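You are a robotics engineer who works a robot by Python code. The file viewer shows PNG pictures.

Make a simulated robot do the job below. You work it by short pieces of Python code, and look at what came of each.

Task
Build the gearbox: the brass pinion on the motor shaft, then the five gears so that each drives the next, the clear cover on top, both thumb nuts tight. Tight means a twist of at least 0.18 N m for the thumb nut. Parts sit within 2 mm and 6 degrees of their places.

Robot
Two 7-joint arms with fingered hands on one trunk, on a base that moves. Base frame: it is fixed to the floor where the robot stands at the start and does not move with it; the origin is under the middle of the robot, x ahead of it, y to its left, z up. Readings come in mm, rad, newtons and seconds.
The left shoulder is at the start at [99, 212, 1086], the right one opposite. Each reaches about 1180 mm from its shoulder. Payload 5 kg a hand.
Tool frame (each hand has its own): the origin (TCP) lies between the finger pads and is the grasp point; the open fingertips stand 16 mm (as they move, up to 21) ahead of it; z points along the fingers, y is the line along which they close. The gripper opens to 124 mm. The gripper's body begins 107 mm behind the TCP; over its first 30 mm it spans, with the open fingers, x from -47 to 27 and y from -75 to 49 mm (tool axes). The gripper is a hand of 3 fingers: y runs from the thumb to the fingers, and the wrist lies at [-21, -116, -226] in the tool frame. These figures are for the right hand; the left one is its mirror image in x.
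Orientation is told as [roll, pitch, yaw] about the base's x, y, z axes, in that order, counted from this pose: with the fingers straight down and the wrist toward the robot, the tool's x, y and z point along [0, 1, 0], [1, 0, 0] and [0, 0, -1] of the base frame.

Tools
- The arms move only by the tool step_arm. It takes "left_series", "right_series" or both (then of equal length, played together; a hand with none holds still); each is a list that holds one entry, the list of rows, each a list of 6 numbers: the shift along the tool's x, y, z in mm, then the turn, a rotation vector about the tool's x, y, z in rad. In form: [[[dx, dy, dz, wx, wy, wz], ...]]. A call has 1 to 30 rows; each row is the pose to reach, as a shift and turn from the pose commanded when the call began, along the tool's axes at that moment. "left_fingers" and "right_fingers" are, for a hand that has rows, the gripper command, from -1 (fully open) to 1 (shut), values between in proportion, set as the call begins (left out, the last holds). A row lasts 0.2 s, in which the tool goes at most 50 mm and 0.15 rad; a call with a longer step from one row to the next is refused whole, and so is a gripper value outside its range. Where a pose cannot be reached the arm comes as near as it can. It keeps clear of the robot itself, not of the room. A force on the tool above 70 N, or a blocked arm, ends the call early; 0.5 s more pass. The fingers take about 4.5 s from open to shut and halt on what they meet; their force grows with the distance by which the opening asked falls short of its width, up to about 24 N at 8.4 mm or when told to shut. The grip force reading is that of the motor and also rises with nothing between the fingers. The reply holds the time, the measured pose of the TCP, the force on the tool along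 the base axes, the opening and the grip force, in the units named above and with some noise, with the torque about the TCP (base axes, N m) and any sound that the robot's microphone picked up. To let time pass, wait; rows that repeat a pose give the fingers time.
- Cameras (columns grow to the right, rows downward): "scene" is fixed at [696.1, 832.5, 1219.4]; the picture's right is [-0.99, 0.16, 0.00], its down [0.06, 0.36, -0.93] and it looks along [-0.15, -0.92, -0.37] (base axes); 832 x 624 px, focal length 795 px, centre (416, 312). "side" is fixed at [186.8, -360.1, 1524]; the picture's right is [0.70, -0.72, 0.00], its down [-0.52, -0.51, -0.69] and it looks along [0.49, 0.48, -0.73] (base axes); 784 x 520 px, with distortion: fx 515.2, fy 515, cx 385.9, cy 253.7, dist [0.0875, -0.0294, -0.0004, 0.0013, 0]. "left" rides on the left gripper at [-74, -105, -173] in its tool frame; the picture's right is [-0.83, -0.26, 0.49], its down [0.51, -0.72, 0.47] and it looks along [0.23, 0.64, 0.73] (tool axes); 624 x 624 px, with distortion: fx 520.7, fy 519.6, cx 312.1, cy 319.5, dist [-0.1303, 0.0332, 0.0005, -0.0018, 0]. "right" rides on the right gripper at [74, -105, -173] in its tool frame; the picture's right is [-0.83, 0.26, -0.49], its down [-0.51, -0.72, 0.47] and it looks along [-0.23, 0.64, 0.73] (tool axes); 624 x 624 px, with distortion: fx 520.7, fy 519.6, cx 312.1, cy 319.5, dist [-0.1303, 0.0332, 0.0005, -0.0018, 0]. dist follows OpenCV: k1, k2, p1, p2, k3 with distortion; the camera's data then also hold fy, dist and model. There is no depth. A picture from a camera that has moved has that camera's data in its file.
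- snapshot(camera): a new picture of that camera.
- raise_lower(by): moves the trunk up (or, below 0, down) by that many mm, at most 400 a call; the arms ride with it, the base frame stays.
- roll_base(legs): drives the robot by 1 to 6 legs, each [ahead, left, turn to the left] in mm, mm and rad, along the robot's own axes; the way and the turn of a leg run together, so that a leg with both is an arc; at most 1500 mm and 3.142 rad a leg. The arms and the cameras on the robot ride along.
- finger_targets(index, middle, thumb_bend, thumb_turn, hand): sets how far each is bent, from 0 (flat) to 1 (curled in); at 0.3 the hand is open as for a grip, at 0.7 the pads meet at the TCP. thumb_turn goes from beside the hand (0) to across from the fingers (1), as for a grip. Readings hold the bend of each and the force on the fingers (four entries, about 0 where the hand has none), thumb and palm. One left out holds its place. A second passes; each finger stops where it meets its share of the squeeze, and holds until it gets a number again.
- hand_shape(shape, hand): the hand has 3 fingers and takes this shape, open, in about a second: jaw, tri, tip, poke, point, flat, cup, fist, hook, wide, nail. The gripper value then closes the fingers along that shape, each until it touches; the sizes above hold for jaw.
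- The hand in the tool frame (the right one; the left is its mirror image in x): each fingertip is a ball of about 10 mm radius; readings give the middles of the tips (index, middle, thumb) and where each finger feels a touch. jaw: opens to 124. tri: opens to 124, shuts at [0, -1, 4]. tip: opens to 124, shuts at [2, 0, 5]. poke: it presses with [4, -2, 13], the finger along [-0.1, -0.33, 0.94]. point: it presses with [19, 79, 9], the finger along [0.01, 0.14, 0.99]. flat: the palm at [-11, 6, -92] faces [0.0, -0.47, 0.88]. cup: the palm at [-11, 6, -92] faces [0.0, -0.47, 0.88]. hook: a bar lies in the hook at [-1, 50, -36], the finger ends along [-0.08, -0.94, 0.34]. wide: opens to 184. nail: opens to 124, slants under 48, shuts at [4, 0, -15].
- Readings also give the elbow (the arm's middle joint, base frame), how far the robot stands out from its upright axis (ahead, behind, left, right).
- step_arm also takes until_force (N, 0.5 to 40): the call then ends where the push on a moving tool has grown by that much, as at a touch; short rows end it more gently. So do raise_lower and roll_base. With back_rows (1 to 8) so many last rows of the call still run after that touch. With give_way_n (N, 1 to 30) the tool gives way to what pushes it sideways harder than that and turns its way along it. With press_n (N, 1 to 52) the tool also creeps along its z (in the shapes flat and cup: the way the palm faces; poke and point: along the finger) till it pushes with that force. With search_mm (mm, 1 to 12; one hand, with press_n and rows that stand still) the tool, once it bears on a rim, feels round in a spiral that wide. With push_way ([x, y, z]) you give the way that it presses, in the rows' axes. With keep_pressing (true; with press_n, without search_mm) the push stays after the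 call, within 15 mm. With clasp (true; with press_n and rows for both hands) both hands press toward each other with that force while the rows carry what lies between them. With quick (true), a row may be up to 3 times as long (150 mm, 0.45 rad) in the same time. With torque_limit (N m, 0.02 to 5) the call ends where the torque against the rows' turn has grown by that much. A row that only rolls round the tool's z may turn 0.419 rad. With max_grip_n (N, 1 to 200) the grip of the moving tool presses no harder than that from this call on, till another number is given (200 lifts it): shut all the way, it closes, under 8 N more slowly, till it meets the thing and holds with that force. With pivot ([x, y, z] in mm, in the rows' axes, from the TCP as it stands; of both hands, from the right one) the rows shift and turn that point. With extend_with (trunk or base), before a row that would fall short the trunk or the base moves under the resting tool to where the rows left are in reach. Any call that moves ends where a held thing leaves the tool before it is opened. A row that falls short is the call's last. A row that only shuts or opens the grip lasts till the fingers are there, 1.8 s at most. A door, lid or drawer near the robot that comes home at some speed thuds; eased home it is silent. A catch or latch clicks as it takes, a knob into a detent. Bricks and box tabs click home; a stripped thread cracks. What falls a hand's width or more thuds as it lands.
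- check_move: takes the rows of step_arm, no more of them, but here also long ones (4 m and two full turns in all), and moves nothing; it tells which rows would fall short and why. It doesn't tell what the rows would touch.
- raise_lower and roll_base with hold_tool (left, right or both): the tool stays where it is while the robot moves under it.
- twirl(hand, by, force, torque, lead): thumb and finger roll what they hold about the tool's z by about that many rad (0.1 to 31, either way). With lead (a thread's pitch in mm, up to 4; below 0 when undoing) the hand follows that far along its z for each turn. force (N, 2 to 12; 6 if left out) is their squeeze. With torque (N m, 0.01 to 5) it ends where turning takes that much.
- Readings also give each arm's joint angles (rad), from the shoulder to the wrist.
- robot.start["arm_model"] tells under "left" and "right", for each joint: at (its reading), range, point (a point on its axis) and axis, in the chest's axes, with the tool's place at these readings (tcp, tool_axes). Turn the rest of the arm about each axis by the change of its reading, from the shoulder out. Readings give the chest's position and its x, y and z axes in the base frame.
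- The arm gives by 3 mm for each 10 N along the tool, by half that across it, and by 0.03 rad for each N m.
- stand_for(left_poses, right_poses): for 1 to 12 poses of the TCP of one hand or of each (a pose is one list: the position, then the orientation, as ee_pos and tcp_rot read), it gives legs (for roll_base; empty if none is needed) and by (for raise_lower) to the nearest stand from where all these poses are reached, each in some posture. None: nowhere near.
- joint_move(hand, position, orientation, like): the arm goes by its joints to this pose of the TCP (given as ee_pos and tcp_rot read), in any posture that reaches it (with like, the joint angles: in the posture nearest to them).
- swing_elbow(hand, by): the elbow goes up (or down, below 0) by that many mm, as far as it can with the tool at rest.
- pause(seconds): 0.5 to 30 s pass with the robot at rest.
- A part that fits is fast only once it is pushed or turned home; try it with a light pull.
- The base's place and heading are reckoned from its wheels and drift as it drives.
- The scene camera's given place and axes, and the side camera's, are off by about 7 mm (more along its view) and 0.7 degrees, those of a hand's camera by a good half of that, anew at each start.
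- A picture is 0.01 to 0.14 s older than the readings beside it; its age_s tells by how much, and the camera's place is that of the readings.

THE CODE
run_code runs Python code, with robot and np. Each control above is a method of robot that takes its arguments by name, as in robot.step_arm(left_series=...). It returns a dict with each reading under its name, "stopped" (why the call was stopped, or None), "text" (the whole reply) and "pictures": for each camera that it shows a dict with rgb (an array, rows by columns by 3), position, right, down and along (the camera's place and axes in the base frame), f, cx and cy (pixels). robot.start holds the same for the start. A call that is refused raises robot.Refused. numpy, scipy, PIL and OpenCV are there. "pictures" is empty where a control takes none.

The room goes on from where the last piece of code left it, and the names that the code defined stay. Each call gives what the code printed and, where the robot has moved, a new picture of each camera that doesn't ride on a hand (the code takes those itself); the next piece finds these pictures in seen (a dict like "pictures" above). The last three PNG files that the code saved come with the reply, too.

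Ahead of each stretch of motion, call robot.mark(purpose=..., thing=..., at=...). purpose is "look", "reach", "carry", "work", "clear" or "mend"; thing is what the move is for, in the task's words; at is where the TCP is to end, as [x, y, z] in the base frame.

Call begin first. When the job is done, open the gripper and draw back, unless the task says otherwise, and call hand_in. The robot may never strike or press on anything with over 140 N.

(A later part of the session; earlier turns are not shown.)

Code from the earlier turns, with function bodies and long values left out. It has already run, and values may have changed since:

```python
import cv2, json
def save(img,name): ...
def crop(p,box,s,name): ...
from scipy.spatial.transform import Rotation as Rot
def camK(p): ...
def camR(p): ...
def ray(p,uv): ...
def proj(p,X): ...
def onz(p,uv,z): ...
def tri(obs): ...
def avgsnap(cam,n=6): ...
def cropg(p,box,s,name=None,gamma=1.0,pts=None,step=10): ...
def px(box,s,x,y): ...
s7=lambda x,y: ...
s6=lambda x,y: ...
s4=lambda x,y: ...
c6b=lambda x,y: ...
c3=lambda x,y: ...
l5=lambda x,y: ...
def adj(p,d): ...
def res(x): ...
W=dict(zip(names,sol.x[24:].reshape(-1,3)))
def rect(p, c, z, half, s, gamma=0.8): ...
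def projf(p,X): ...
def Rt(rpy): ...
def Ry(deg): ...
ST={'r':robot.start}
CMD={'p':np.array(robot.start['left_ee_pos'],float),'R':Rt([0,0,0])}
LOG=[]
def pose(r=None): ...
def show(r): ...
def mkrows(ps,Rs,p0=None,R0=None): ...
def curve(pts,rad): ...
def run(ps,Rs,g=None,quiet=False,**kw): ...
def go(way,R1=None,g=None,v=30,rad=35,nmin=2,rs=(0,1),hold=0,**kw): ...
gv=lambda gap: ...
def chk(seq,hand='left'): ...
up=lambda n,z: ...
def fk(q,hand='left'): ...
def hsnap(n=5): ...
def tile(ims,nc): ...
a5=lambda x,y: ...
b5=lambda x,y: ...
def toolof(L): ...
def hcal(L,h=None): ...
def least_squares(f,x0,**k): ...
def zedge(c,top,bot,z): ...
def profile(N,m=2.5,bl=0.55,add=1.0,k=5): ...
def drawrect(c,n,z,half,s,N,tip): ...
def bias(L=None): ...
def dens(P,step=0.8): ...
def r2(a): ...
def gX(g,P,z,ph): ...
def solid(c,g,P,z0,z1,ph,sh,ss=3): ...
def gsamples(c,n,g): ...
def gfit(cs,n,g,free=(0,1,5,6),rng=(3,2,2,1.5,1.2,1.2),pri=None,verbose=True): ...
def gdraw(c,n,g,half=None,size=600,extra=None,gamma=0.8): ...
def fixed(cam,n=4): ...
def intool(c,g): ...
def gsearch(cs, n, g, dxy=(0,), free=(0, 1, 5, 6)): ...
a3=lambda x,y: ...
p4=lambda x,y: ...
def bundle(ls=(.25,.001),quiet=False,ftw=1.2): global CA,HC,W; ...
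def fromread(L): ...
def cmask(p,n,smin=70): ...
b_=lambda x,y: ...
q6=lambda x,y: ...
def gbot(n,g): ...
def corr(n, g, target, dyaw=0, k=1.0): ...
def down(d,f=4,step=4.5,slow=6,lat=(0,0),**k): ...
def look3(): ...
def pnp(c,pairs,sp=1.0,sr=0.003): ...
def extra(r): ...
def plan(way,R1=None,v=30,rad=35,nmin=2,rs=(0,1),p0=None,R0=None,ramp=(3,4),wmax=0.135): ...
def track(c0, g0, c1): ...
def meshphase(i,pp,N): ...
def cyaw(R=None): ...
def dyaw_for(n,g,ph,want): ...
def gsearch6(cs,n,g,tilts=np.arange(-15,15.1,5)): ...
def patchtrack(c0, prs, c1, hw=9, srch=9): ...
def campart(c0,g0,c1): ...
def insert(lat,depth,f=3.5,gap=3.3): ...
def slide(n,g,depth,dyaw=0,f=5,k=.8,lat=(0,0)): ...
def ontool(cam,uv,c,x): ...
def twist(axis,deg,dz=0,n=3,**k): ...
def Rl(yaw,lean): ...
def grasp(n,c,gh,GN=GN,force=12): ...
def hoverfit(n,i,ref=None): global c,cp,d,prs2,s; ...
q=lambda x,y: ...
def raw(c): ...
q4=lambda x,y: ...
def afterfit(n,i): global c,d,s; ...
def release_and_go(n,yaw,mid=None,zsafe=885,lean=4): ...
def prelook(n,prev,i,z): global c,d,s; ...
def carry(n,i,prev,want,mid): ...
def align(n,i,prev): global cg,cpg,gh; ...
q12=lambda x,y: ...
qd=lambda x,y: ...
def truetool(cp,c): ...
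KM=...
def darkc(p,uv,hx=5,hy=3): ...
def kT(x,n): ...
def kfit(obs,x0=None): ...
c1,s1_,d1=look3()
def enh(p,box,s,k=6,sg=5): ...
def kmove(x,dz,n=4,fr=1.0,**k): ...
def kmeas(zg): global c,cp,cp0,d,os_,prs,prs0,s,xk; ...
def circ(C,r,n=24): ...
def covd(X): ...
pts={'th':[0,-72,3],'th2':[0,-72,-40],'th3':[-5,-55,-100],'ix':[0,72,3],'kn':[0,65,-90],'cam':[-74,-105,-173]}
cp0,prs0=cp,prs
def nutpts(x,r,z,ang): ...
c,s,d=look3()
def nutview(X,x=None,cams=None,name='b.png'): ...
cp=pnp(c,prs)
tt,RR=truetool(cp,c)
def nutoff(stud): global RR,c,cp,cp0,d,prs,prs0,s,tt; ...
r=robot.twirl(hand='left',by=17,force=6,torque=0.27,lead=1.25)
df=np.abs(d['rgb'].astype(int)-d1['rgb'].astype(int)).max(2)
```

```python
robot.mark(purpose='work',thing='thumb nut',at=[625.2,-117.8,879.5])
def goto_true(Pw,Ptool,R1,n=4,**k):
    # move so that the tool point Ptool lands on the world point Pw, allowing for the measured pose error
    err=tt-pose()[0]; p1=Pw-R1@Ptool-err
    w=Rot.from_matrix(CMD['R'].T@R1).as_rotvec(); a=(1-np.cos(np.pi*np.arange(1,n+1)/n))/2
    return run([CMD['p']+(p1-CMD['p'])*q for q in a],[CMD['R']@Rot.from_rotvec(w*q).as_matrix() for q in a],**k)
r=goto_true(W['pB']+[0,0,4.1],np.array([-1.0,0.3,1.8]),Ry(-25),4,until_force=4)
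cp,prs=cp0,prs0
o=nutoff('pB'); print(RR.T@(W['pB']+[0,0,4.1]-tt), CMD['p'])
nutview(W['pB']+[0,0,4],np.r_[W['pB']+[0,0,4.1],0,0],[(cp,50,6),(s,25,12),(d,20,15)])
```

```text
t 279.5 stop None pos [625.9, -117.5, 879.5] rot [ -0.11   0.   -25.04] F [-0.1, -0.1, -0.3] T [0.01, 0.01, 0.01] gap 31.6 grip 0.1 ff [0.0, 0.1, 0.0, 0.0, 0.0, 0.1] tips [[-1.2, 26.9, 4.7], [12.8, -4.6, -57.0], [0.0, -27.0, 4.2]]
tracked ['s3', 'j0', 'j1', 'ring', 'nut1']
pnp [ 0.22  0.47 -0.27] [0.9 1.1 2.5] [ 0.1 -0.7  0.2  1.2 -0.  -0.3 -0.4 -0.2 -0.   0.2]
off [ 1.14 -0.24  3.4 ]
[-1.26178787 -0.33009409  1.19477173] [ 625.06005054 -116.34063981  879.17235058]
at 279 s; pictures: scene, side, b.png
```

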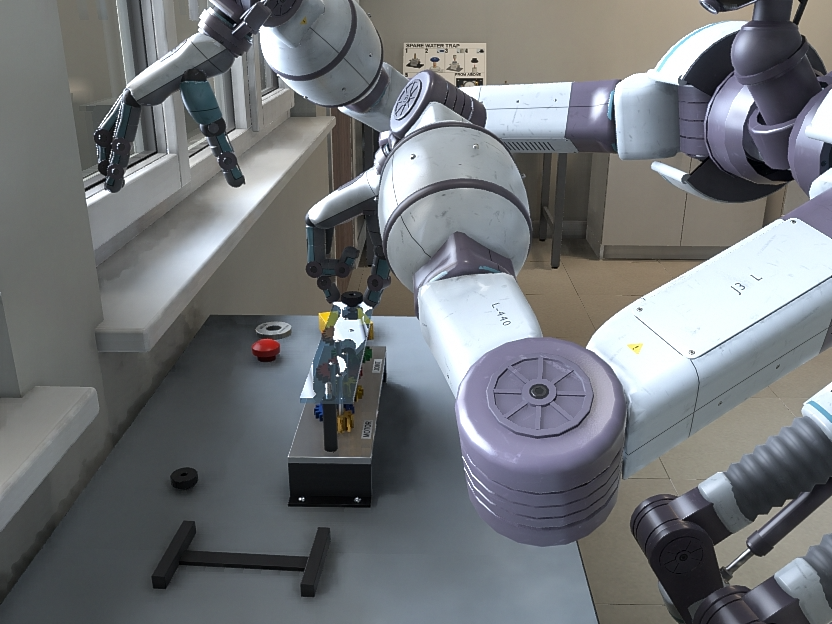

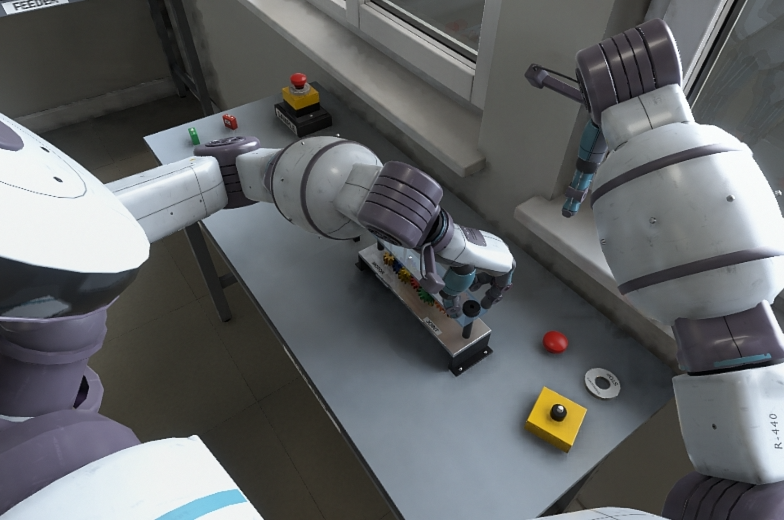

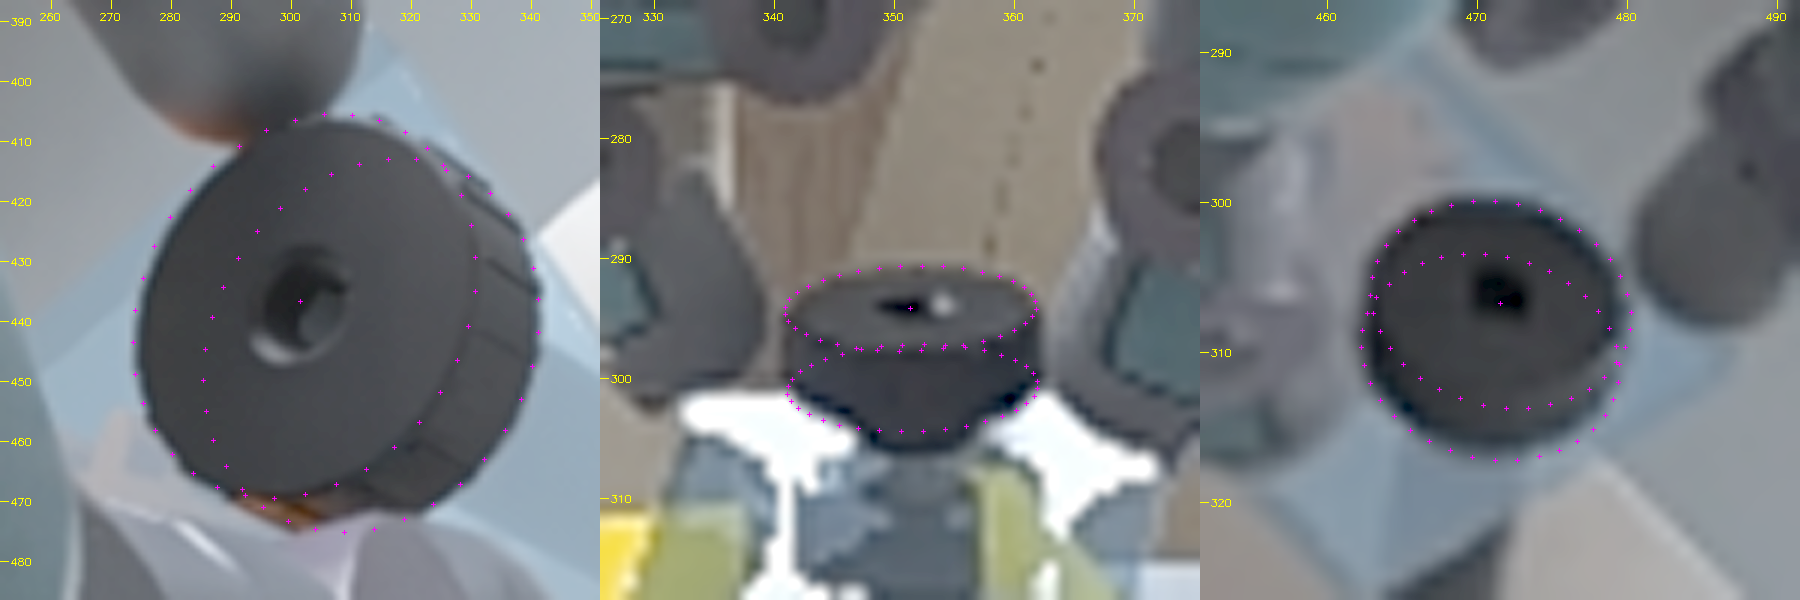

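```python
cA_=c
r=run([CMD['p']]*5,[CMD['R']]*5,g=1,max_grip_n=200); extra(r); print(r.get('left_touch'))
cB_=hcal(hsnap())
def tighten(deg,step=3.0,lim=0.26,pt=(-1.0,0.3)):
    M=CMD['p']+CMD['R']@np.r_[pt,0]; M[2]=0; n=int(np.ceil(deg/step)); ps=[];Rs=[]
    for k in range(1,n+1):
        Q=Rot.from_euler('z',-np.radians(deg)*k/n).as_matrix(); ps.append(M+Q@(CMD['p']-M)); Rs.append(Q@CMD['R'])
    r=run(ps,Rs,torque_limit=lim); extra(r); print(r.get('left_touch')); return r
r=tighten(45)
c,s,d=look3()
save(tile([cropg(q,(255,385,355,485),6,gamma=.5) for q in (cA_,cB_,c)],3),'a.png')
```

```text
t 281.3 stop None pos [625.1, -117.6, 879.6] rot [ -0.06  -0.46 -25.04] F [0.6, 0.2, -0.3] T [-0.12, -0.22, 0.05] gap 23.5 grip 23.6 ff [19.9, 0.1, 0.0, 0.0, 21.8, 0.1] tips [[-1.3, 24.2, 5.9], [11.7, -3.7, -70.2], [-0.4, -21.1, 2.1]]
[]
[[-5.5, 26.6, 17.1], None, [-1.4, -15.1, 3.7]]
t 282.6 stop stopped in row 4 (left hand): the torque grew by the amount asked; the commanded pose is now the measured one pos [628.1, -114.6, 879.5] rot [  0.52  -0.74 -31.86] F [0.2, 2.3, -0.4] T [-0.07, -0.23, 0.16] gap 23.2 grip 24.2 ff [20.5, 0.0, 0.0, 0.0, 21.9, 0.0] tips [[-1.3, 24.2, 5.9], [11.9, -2.8, -72.0], [-2.1, -21.2, 3.0]]
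['stopped in row 4 (left hand): the torque grew by the amount asked; the commanded pose is now the measured one']
[[-4.7, 27.3, 17.1], None, [-3.7, -14.0, 3.9]]
at 283 s; pictures: scene, side, a.png
```

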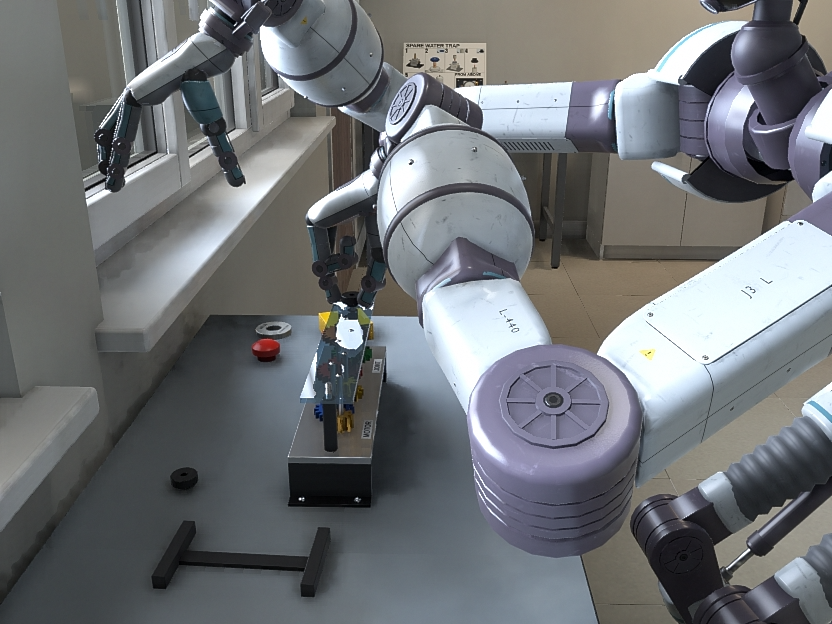

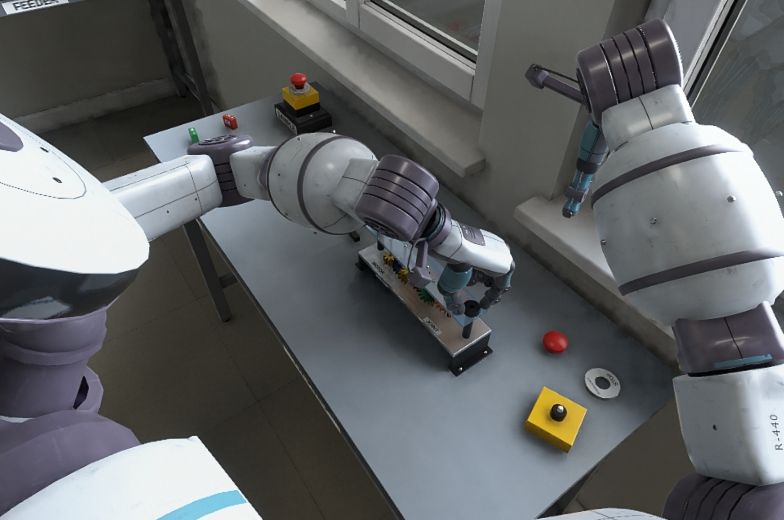

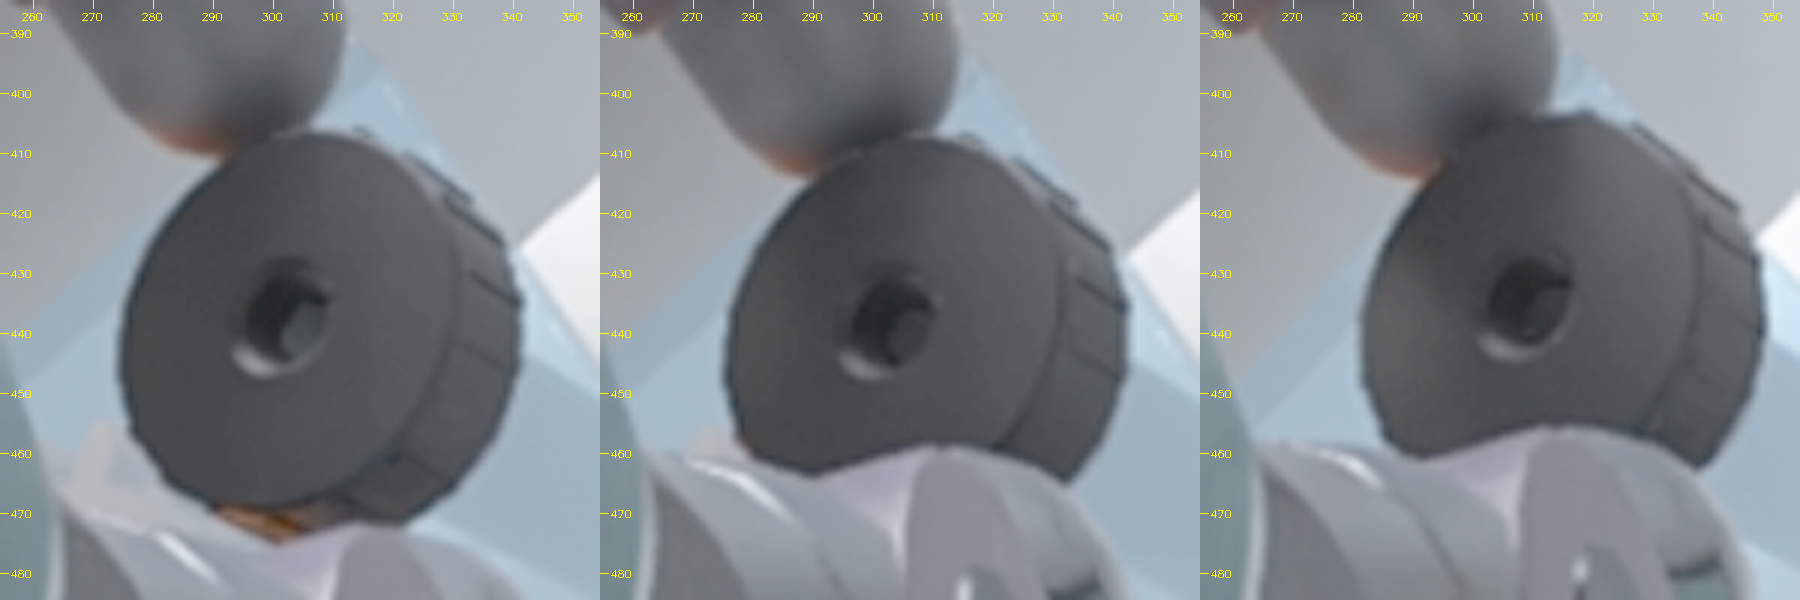

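```python
robot.mark(purpose='mend',thing='thumb nut',at=[625.2,-117.8,881.5])
cpS,prsS=cp,prs
o=nutoff('pB')
def Rx(yaw,lean): return Ry(yaw)@Rot.from_rotvec([np.radians(lean),0,0]).as_matrix()
R1=Rx(-25,-3.5); print('index z',(R1@[0,21,5])[2],'thumb z',(R1@[0,-21,2.7])[2])
r=goto_true(W['pB']+[0,0,4.1],np.array([-1.0,0.3,2.3]),R1,5,g=gv(32))
cp,prs=cpS,prsS
o=nutoff('pB'); print(RR.T@(W['pB']+[0,0,4.1]-tt), CMD['p'], tt+np.array(r['left_fingertips'])@RR.T)
nutview(W['pB']+[0,0,4],np.r_[W['pB']+[0,0,4.1],0,0],[(cp,50,6),(s,35,9),(d,25,12)])
```

```text
tracked ['j0', 'j1', 'ring', 'nut1']
pnp [-0.    0.58  0.62] [-1.  -2.   1.6] [ 0.1  0.8 -0.1 -0.7 -0.1 -0.2  0.  -0. ]
off [2.92 2.4  3.58]
index z -3.7086546618773397 thumb z -3.9769832859710346
t 284.1 stop None pos [625.3, -117.3, 880.9] rot [ -0.06  -3.21 -25.5 ] F [-0.1, 0.3, -0.3] T [0.0, 0.02, -0.03] gap 34.2 grip 0.1 ff [0.1, 0.0, 0.1, 0.0, 0.1, 0.1] tips [[-0.3, 25.9, 4.3], [12.5, -5.0, -61.5], [-0.6, -27.4, 3.3]]
tracked ['j0', 'j1', 'ring', 'nut1']
pnp [ 0.54 -0.08  0.04] [-2.5 -0.5 -0.7] [ 0.1  1.  -0.2 -0.9  0.  -0.1  0.1  0. ]
off [ 0.26 -0.61  4.55]
[-0.55714438  0.27618391  2.32238952] [ 625.39120274 -117.17385525  880.39835613] [[ 648.5520435  -128.2939977   878.21016268]
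 [ 622.79586049 -101.8275875   942.11977203]
 [ 600.26225365 -105.80111344  876.1739029 ]]
at 284 s; pictures: scene, side, b.png
```

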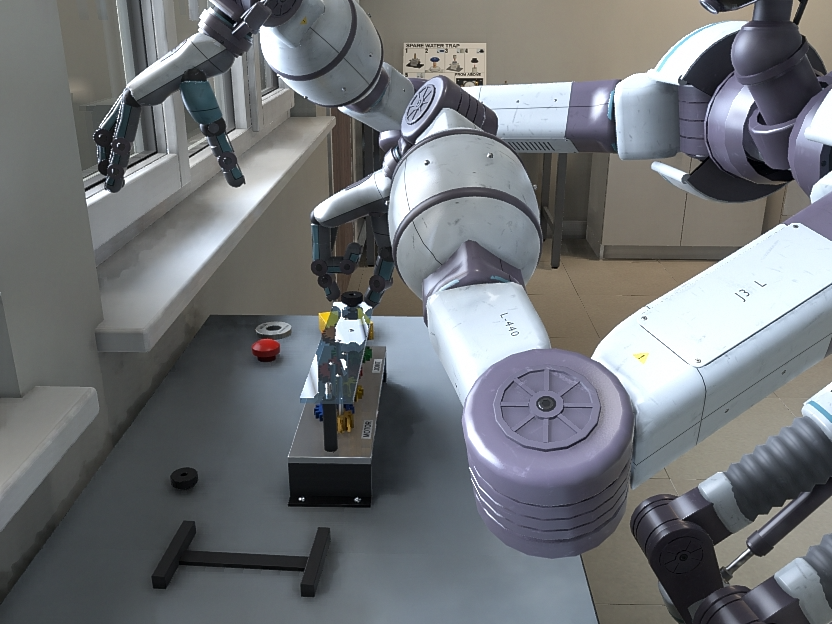

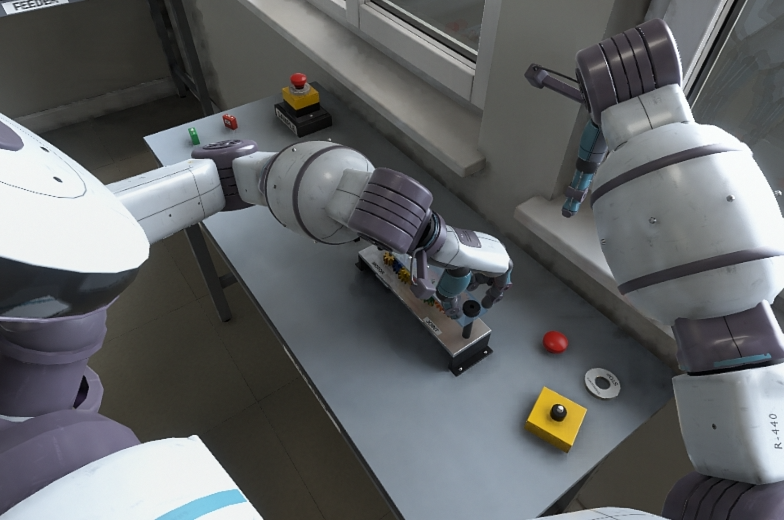

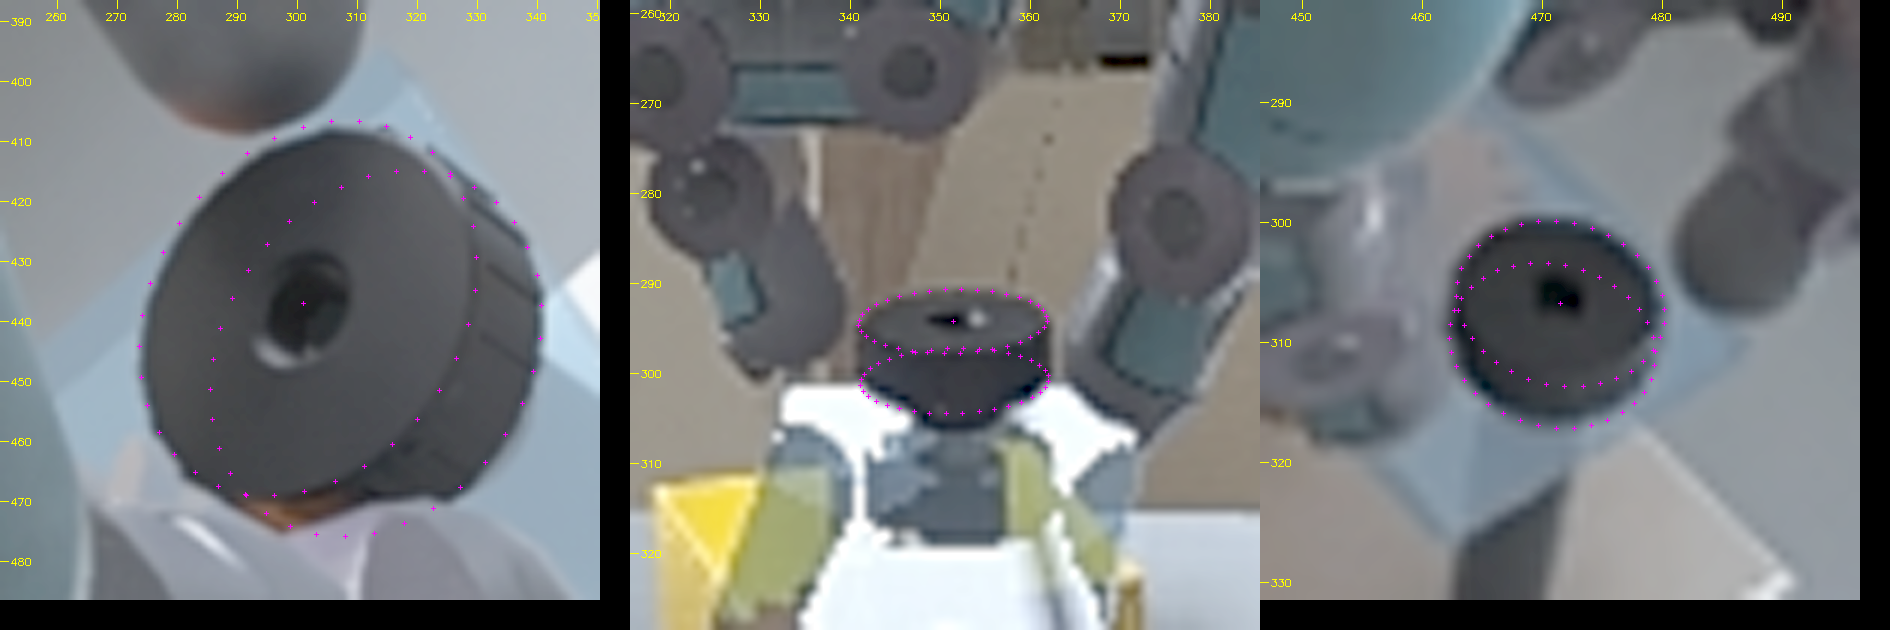

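```python
robot.mark(purpose='work',thing='thumb nut',at=[625.2,-117.5,881.3])
cA_=c
p=CMD['p']+[0,0,.4]; R1=Rx(-25,-2.7)
r=run([p]*5,[R1]*5,g=1); extra(r); print(r.get('left_touch'))
cB_,s,d=look3()
nutview(W['pB']+[0,0,4],None,[(cB_,50,6),(s,35,9),(d,25,12)])
```

```text
t 285.7 stop None pos [625.2, -117.5, 881.1] rot [  0.23  -2.29 -25.5 ] F [0.6, -1.0, -1.0] T [-0.01, -0.03, 0.0] gap 21.4 grip 11.0 ff [11.5, 0.1, 0.1, 0.0, 10.4, 0.0] tips [[-2.1, 20.6, 5.5], [13.2, -4.8, -66.8], [0.3, -21.0, 2.5]]
[]
[[0.1, 13.9, 5.0], None, [-1.0, -12.8, 3.7]]
at 286 s; pictures: scene, side, b.png
```

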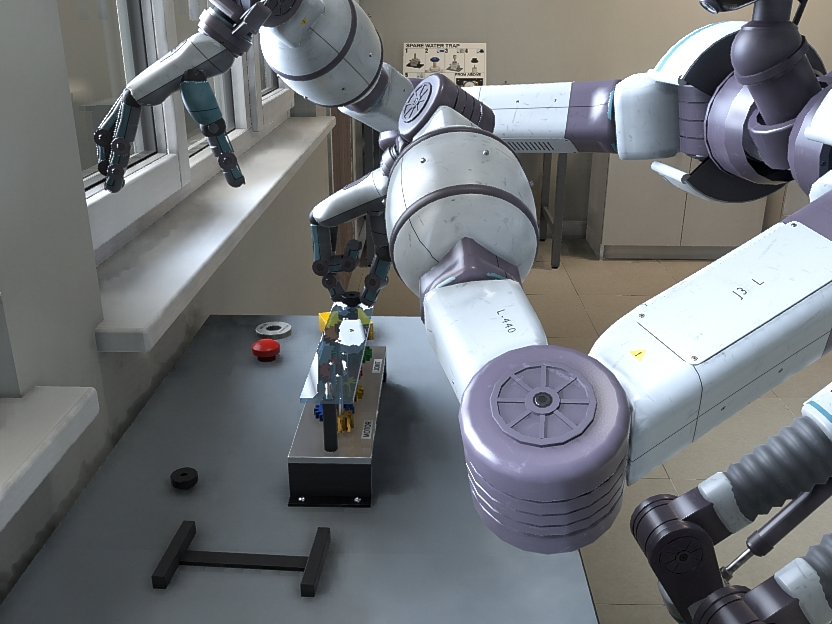

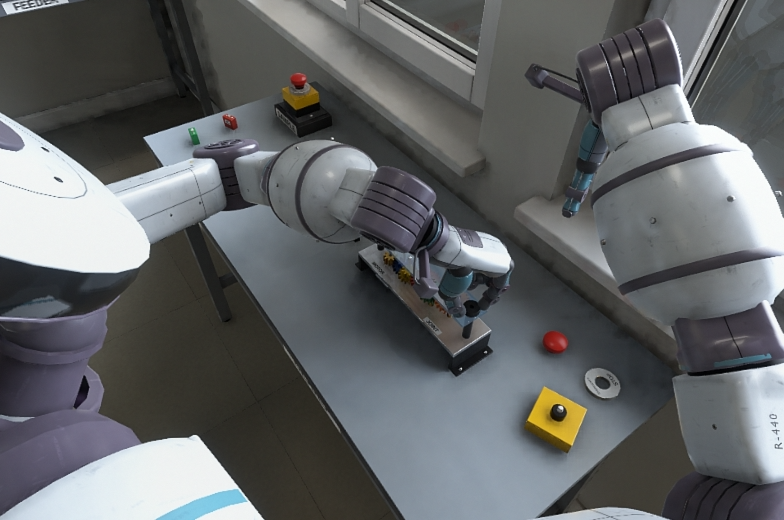

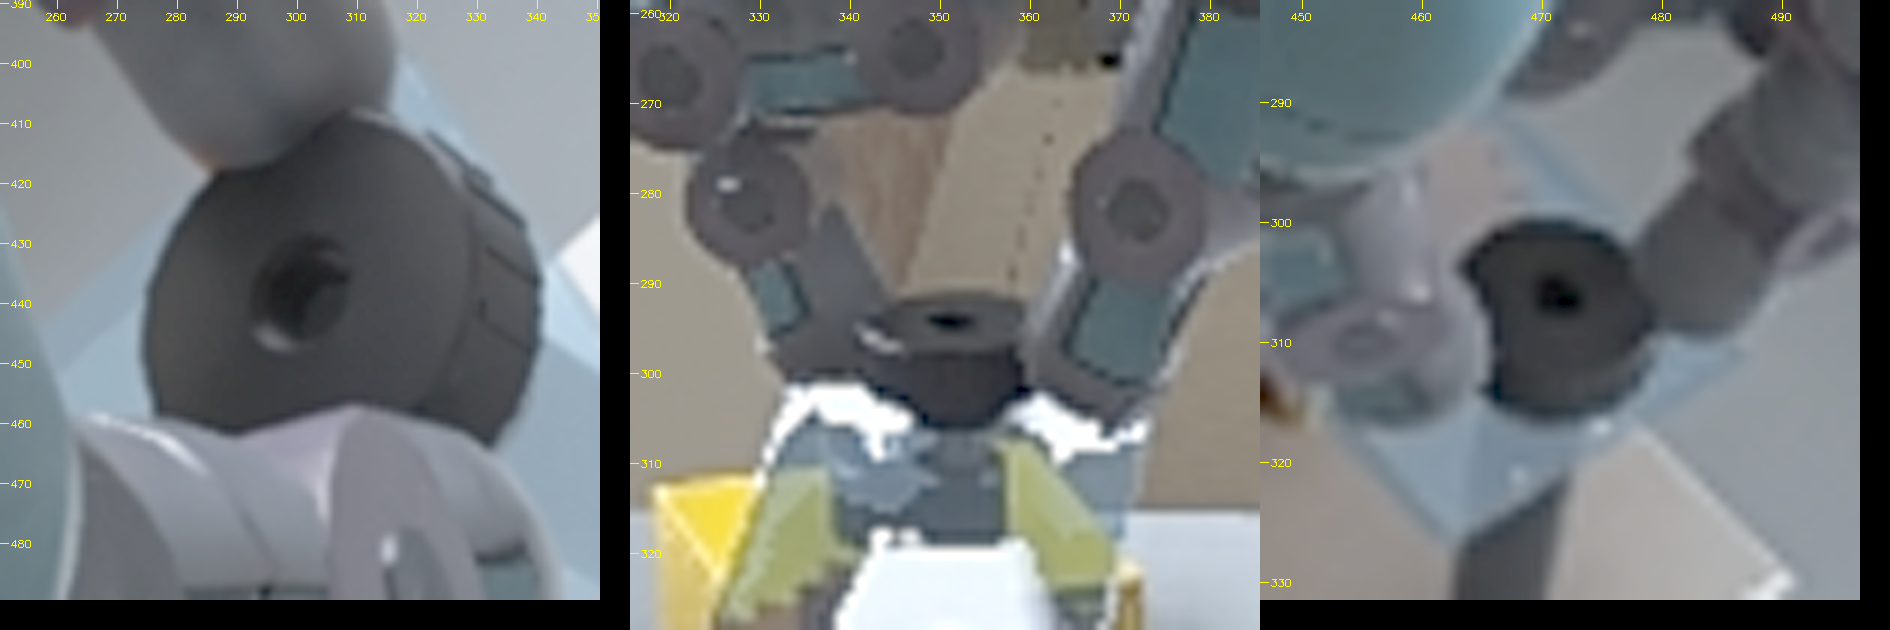

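```python
r=tighten(24,step=2.4,lim=0.26)
c,s,d=look3()
save(tile([cropg(q,(255,385,355,485),6,gamma=.5) for q in (cA_,cB_,c)],3),'a.png')
```

```text
t 288.5 stop None pos [625.1, -118.6, 881.2] rot [ -0.06  -2.69 -48.93] F [1.3, -0.1, 0.0] T [-0.03, 0.02, 0.22] gap 21.1 grip 23.6 ff [21.4, 0.1, 0.0, 0.1, 22.2, 0.0] tips [[-2.9, 19.0, 5.7], [13.1, -3.2, -70.6], [-3.9, -21.6, 3.7]]
[]
[[-2.5, 13.5, 4.5], None, [-2.9, -12.4, 4.1]]
at 288 s; pictures: scene, side, a.png
```

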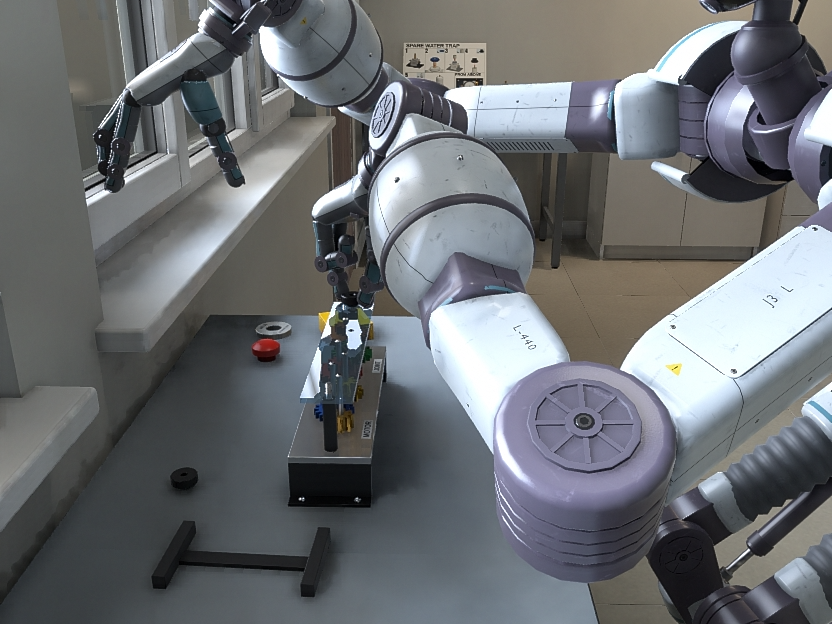

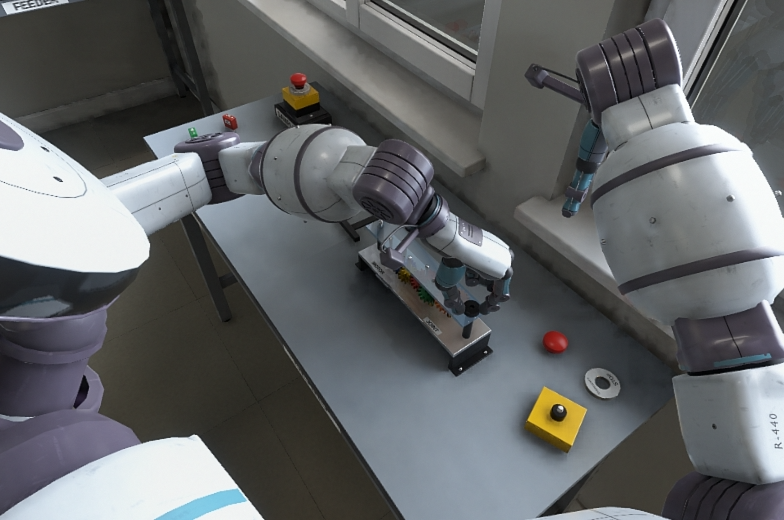

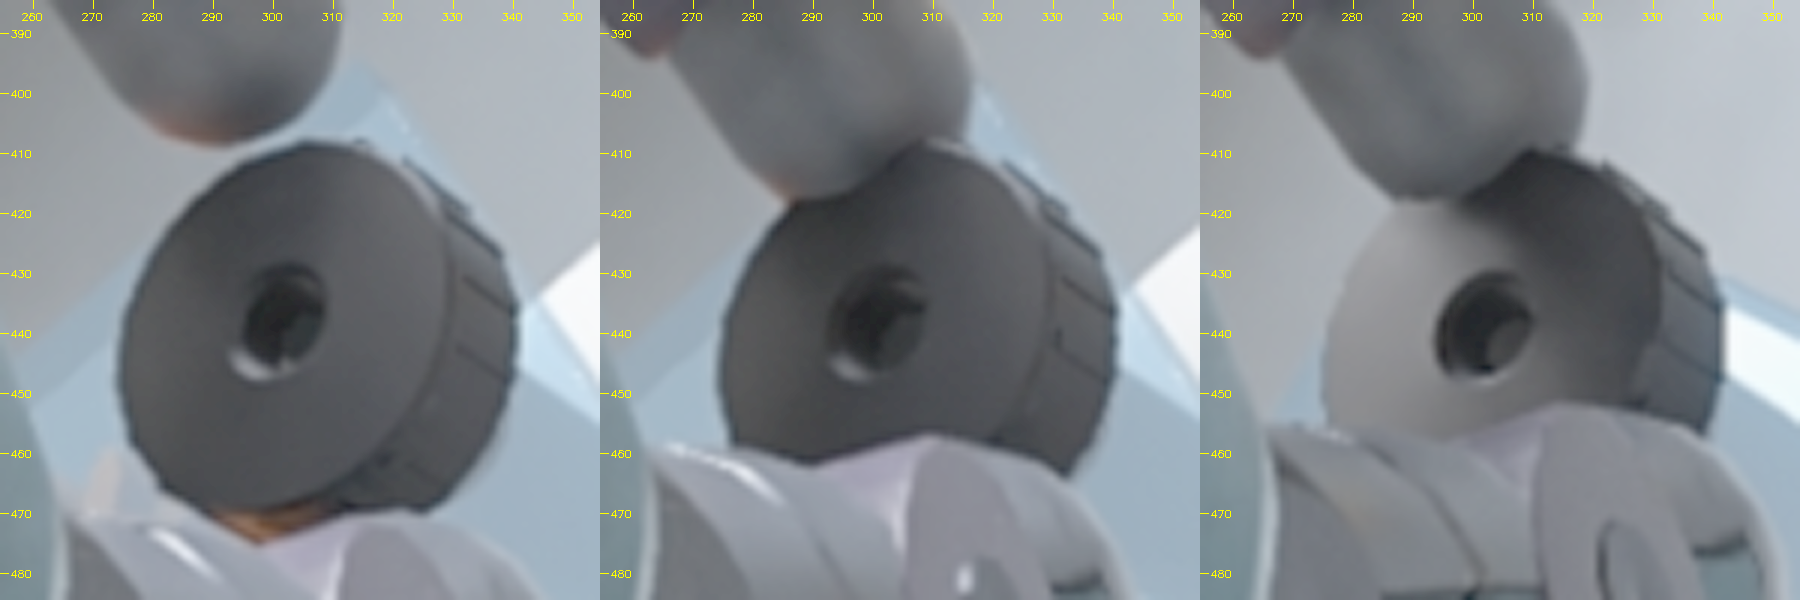

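```python
cA_=c
r=tighten(12,step=1.5,lim=0.08)
c,s,d=look3()
save(tile([cropg(q,(255,385,355,485),6,gamma=.5) for q in (cB_,cA_,c)],3),'a.png')
q=robot.snapshot(camera='left'); print({k:v for k,v in q.items() if k in('left_torque','text')})
```

```text
t 290.4 stop None pos [622.6, -120.2, 880.4] rot [ -0.63  -2.35 -61.25] F [-6.6, -3.3, 0.0] T [0.0, 0.03, 0.19] gap 20.9 grip 23.5 ff [20.2, 0.0, 0.0, 0.0, 22.7, 0.0] tips [[-4.7, 18.2, 5.2], [13.1, -3.2, -70.6], [-3.8, -20.0, 2.5]]
[]
[[-1.6, 12.5, 5.1], None, [-2.2, -12.9, 3.0]]
{'text': 'taken'}
at 290 s; pictures: scene, side, a.png
```

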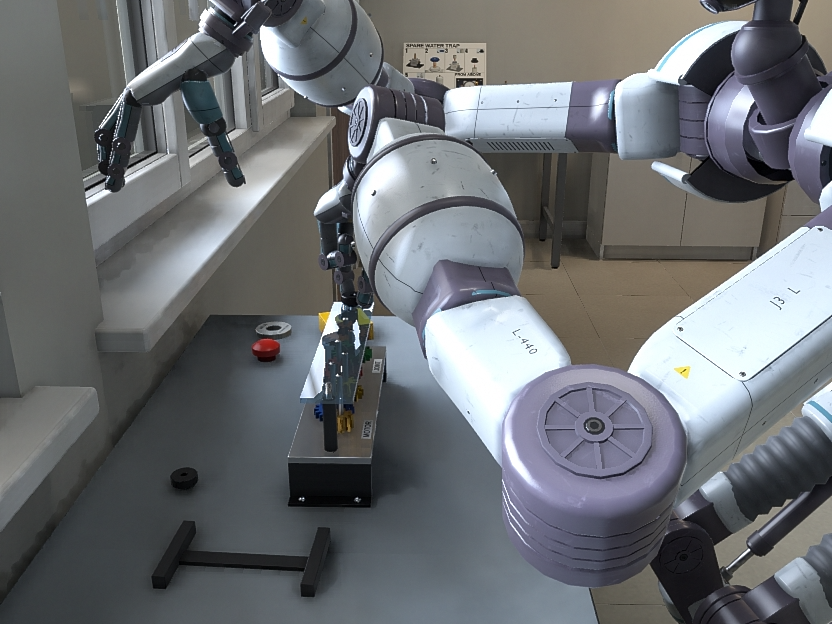

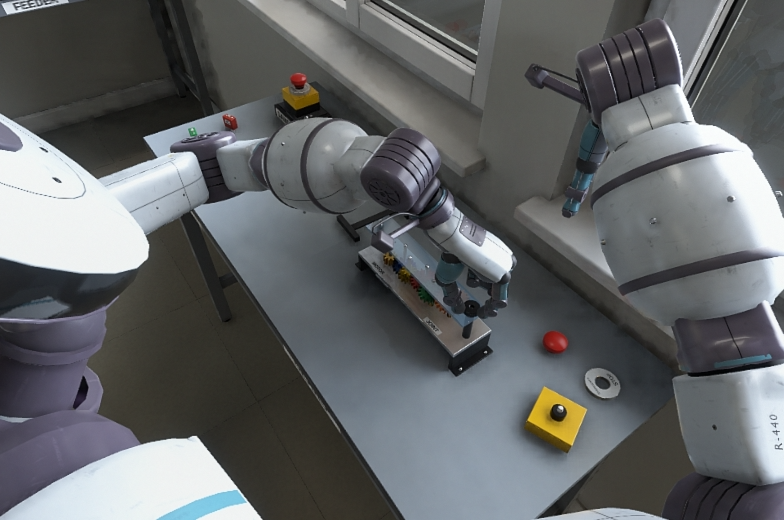

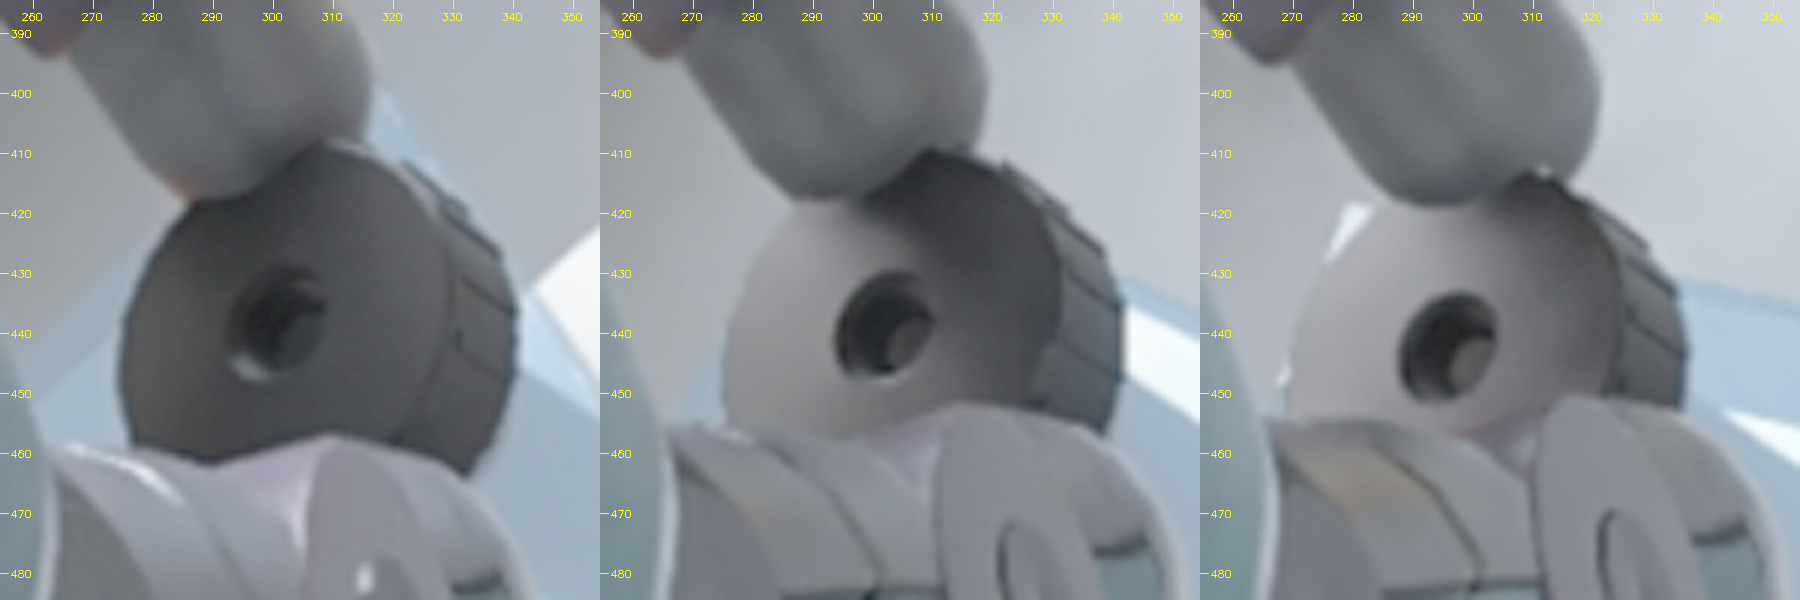

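```python
def unwrap(cam,uv,ztop=878.7,a0=150,a1=330):
    X=onz(cam,uv,ztop); an=np.radians(np.arange(a0,a1,.125)); zs=np.arange(1,-11,-.08)
    P=np.array([projf(cam,X+np.c_[13.3*np.cos(an),13.3*np.sin(an),z+0*an]) for z in zs]).astype(np.float32)
    g=cv2.remap(cam['rgb'].astype(np.float32).mean(2),P[...,0],P[...,1],cv2.INTER_CUBIC)
    g=np.log(g+5); g=g-cv2.GaussianBlur(g,(0,0),50,sigmaY=2); im=np.repeat(np.clip(128+500*g,0,255).astype(np.uint8)[...,None],3,2).copy()
    for a in range(a0,a1,10): cv2.putText(im,str(a),((a-a0)*8-10,22),0,.4,(255,255,0),1); cv2.line(im,((a-a0)*8,0),((a-a0)*8,10),(255,255,0))
    return im
save(tile([unwrap(cB_,(300.6,438.2)),unwrap(cA_,(302.0,439.2)),unwrap(c,(295.6,442.8))],1),'a.png')
```

```text
at 290 s; pictures: a.png
```

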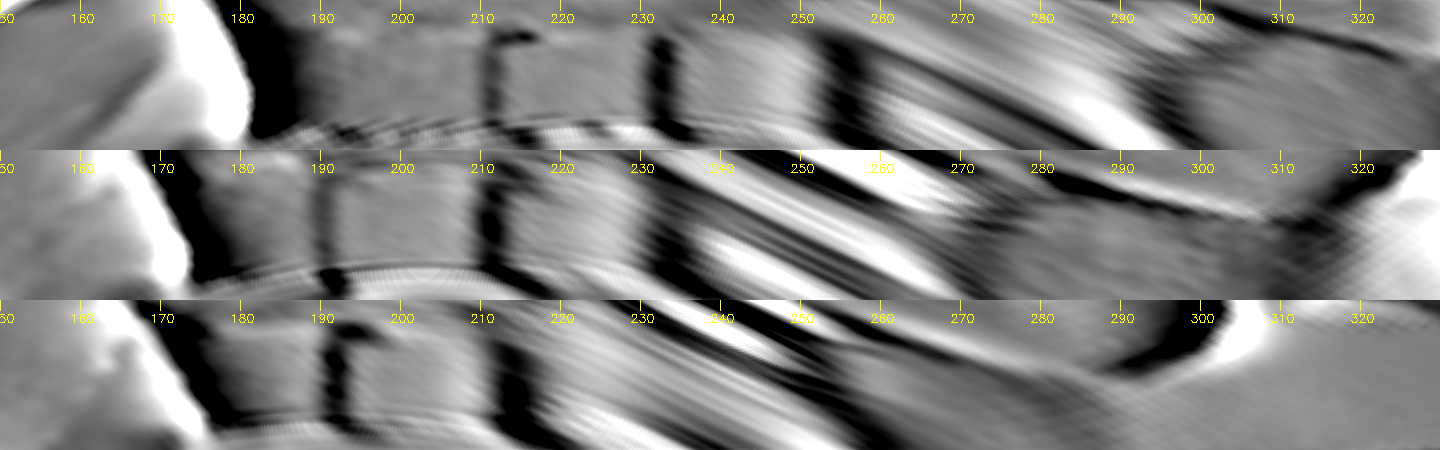

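```python
p=CMD['p'].copy()
robot.mark(purpose='clear',thing='thumb nut',at=[float(p[0]),float(p[1]),908])
zs=[0,.2,.6,1.5,4,10,18,24,27]
R0=CMD['R'].copy(); R1=Ry(-62); w=Rot.from_matrix(R0.T@R1).as_rotvec()
r=run([p+[0,0,z] for z in zs],[R0@Rot.from_rotvec(w*z/27).as_matrix() for z in zs],g=gv(38)); extra(r); print(r['left_elbow'])
robot.mark(purpose='reach',thing='thumb nut',at=[821.5,93.5,767.5])
r=robot.swing_elbow(hand='left',by=200); ST['r']=r; show(r); extra(r); print(r['left_elbow'],r['left_joint angles'])
Rn=Ry(-80); NT0=np.array([-1.0,0.3,1.7])
tN=W['nut1']-Rn@NT0; hov=tN+[0,0,21]
ps,Rs=plan([np.array([725,-30,905.]),hov+[-14,-12,50],hov],Rn,v=32,rad=45)
def silld(X):
    u=.984*X[0]-.178*X[1]; v=.178*X[0]+.984*X[1]; dz=max(855-X[2],X[2]-881,0)
    vr=.178*863+.984*-32; vl=.178*890+.984*105
    return round(min(np.linalg.norm([max(855-u,0),max(v-vr,0),dz]),np.linalg.norm([max(855-u,0),max(vl-v,0),dz]))),round(905-u)
for p_,R in zip(ps+[tN],Rs+[Rn]):
    print(p_.round(0),round(cyaw(R)),'cov',round(covd(p_+R@np.array([0,-29,5]))),'rthumb',round(np.linalg.norm(p_+R@np.array(pts['kn'])-[761,-165,1022])),[silld(p_+R@np.array(v)) for v in ([37,65,-90],[47,0,-120],[47,-75,-130],[21,-116,-226])])
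print(robot.check_move(left_series=[mkrows(ps+[tN],Rs+[Rn])])['text'])
for l in LOG:
    if l['left_ee_pos'][0]>780: print(l['time_s'],l['left_ee_pos'],np.degrees(l['left_tcp_rot']).round(0),l['left_elbow'])
```

```text
t 294.6 stop None pos [626.3, -118.2, 908.9] rot [ 6.000e-02  1.100e-01 -6.234e+01] F [0.6, -0.5, 0.7] T [0.03, -0.01, 0.03] gap 38.8 grip 0.1 ff [0.0, 0.0, 0.0, 0.0, 0.0, 0.1] tips [[-1.2, 29.8, 5.2], [13.2, -4.0, -57.1], [-0.1, -30.2, 4.1]]
[]
[523.8, 393.1, 952.5]
t 296.6 stop None pos [626.4, -118.4, 908.5] rot [ 6.000e-02  1.100e-01 -6.234e+01] F [0.9, -0.3, -0.1] T [0.02, 0.01, -0.01] gap 38.8 grip 0.1 ff [0.1, 0.0, 0.0, 0.1, 0.1, 0.1] tips [[-1.2, 29.8, 5.2], [13.2, -4.0, -57.1], [-0.1, -30.2, 4.1]]
[]
[524.6, 430.9, 1141.6] [2.33, 0.55, -1.611, 2.049, 1.388, -0.963, 0.504]
[ 630. -114.  908.] -62 cov 38 rthumb 104 [(187, 196), (230, 228), (273, 274), (370, 320)]
[ 642. -103.  907.] -63 cov 38 rthumb 93 [(179, 186), (222, 218), (264, 263), (361, 308)]
[662. -86. 907.] -65 cov 37 rthumb 78 [(167, 171), (209, 200), (249, 244), (348, 289)]
[686. -65. 906.] -66 cov 38 rthumb 69 [(154, 152), (195, 180), (233, 222), (334, 266)]
[709. -43. 904.] -68 cov 44 rthumb 73 [(141, 134), (180, 160), (220, 200), (323, 244)]
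[730. -21. 897.] -70 cov 53 rthumb 91 [(126, 118), (165, 142), (206, 180), (301, 224)]
[749.   2. 886.] -71 cov 63 rthumb 116 [(109, 105), (151, 127), (180, 164), (279, 206)]
[766.  25. 872.] -73 cov 74 rthumb 143 [(92, 93), (142, 114), (156, 148), (258, 190)]
[783.  49. 858.] -75 cov 88 rthumb 172 [(78, 82), (123, 101), (136, 133), (238, 174)]
[799.  70. 841.] -77 cov 103 rthumb 201 [(70, 71), (94, 88), (113, 118), (216, 158)]
[811.  84. 821.] -78 cov 118 rthumb 225 [(67, 63), (68, 78), (90, 107), (191, 146)]
[818.  91. 803.] -79 cov 131 rthumb 241 [(67, 59), (49, 73), (72, 100), (173, 139)]
[821.  93. 792.] -80 cov 139 rthumb 250 [(68, 56), (37, 70), (62, 96), (161, 135)]
[822.  94. 788.] -80 cov 142 rthumb 253 [(69, 56), (34, 69), (58, 95), (157, 133)]
[822.  94. 767.] -80 cov 154 rthumb 266 [(69, 56), (21, 69), (48, 95), (140, 133)]
every row is in reach
left fingertips at the last pose, as now bent (base frame): [[826.0, 64.0, 762.0], [835.0, 99.0, 824.0], [817.0, 122.0, 763.0]]
32.5 [795.5, -3.1, 788.1] [  0.   0. -78.] [495.9, 430.2, 928.6]
34.2 [794.2, -3.7, 771.3] [  0.   0. -78.] [492.3, 430.4, 919.5]
35.5 [794.2, -4.6, 771.9] [  0.   0. -78.] [492.3, 430.4, 919.5]
37.1 [794.5, -4.9, 780.8] [  0.   0. -77.] [494.3, 434.7, 923.6]
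40.3 [794.5, -4.9, 780.6] [  0.   0. -78.] [494.3, 434.7, 923.6]
42.1 [808.4, -0.1, 755.3] [  0.   0. -89.] [503.4, 409.8, 918.0]
43.7 [808.9, -0.8, 753.5] [  0.  -0. -89.] [503.9, 407.4, 918.6]
46.0 [809.1, -0.8, 753.8] [  0.  -0. -89.] [503.9, 407.4, 918.6]
47.2 [807.7, -1.3, 760.6] [  0.   0. -89.] [504.2, 408.8, 924.4]
67.1 [802.0, -91.0, 770.5] [  3.   0. -84.] [519.8, 366.3, 914.0]
68.6 [802.0, -89.7, 754.6] [  3.   0. -84.] [517.0, 361.7, 908.0]
70.1 [801.9, -89.6, 754.7] [  3.   0. -84.] [517.0, 361.7, 908.0]
at 297 s; pictures: scene, side
```

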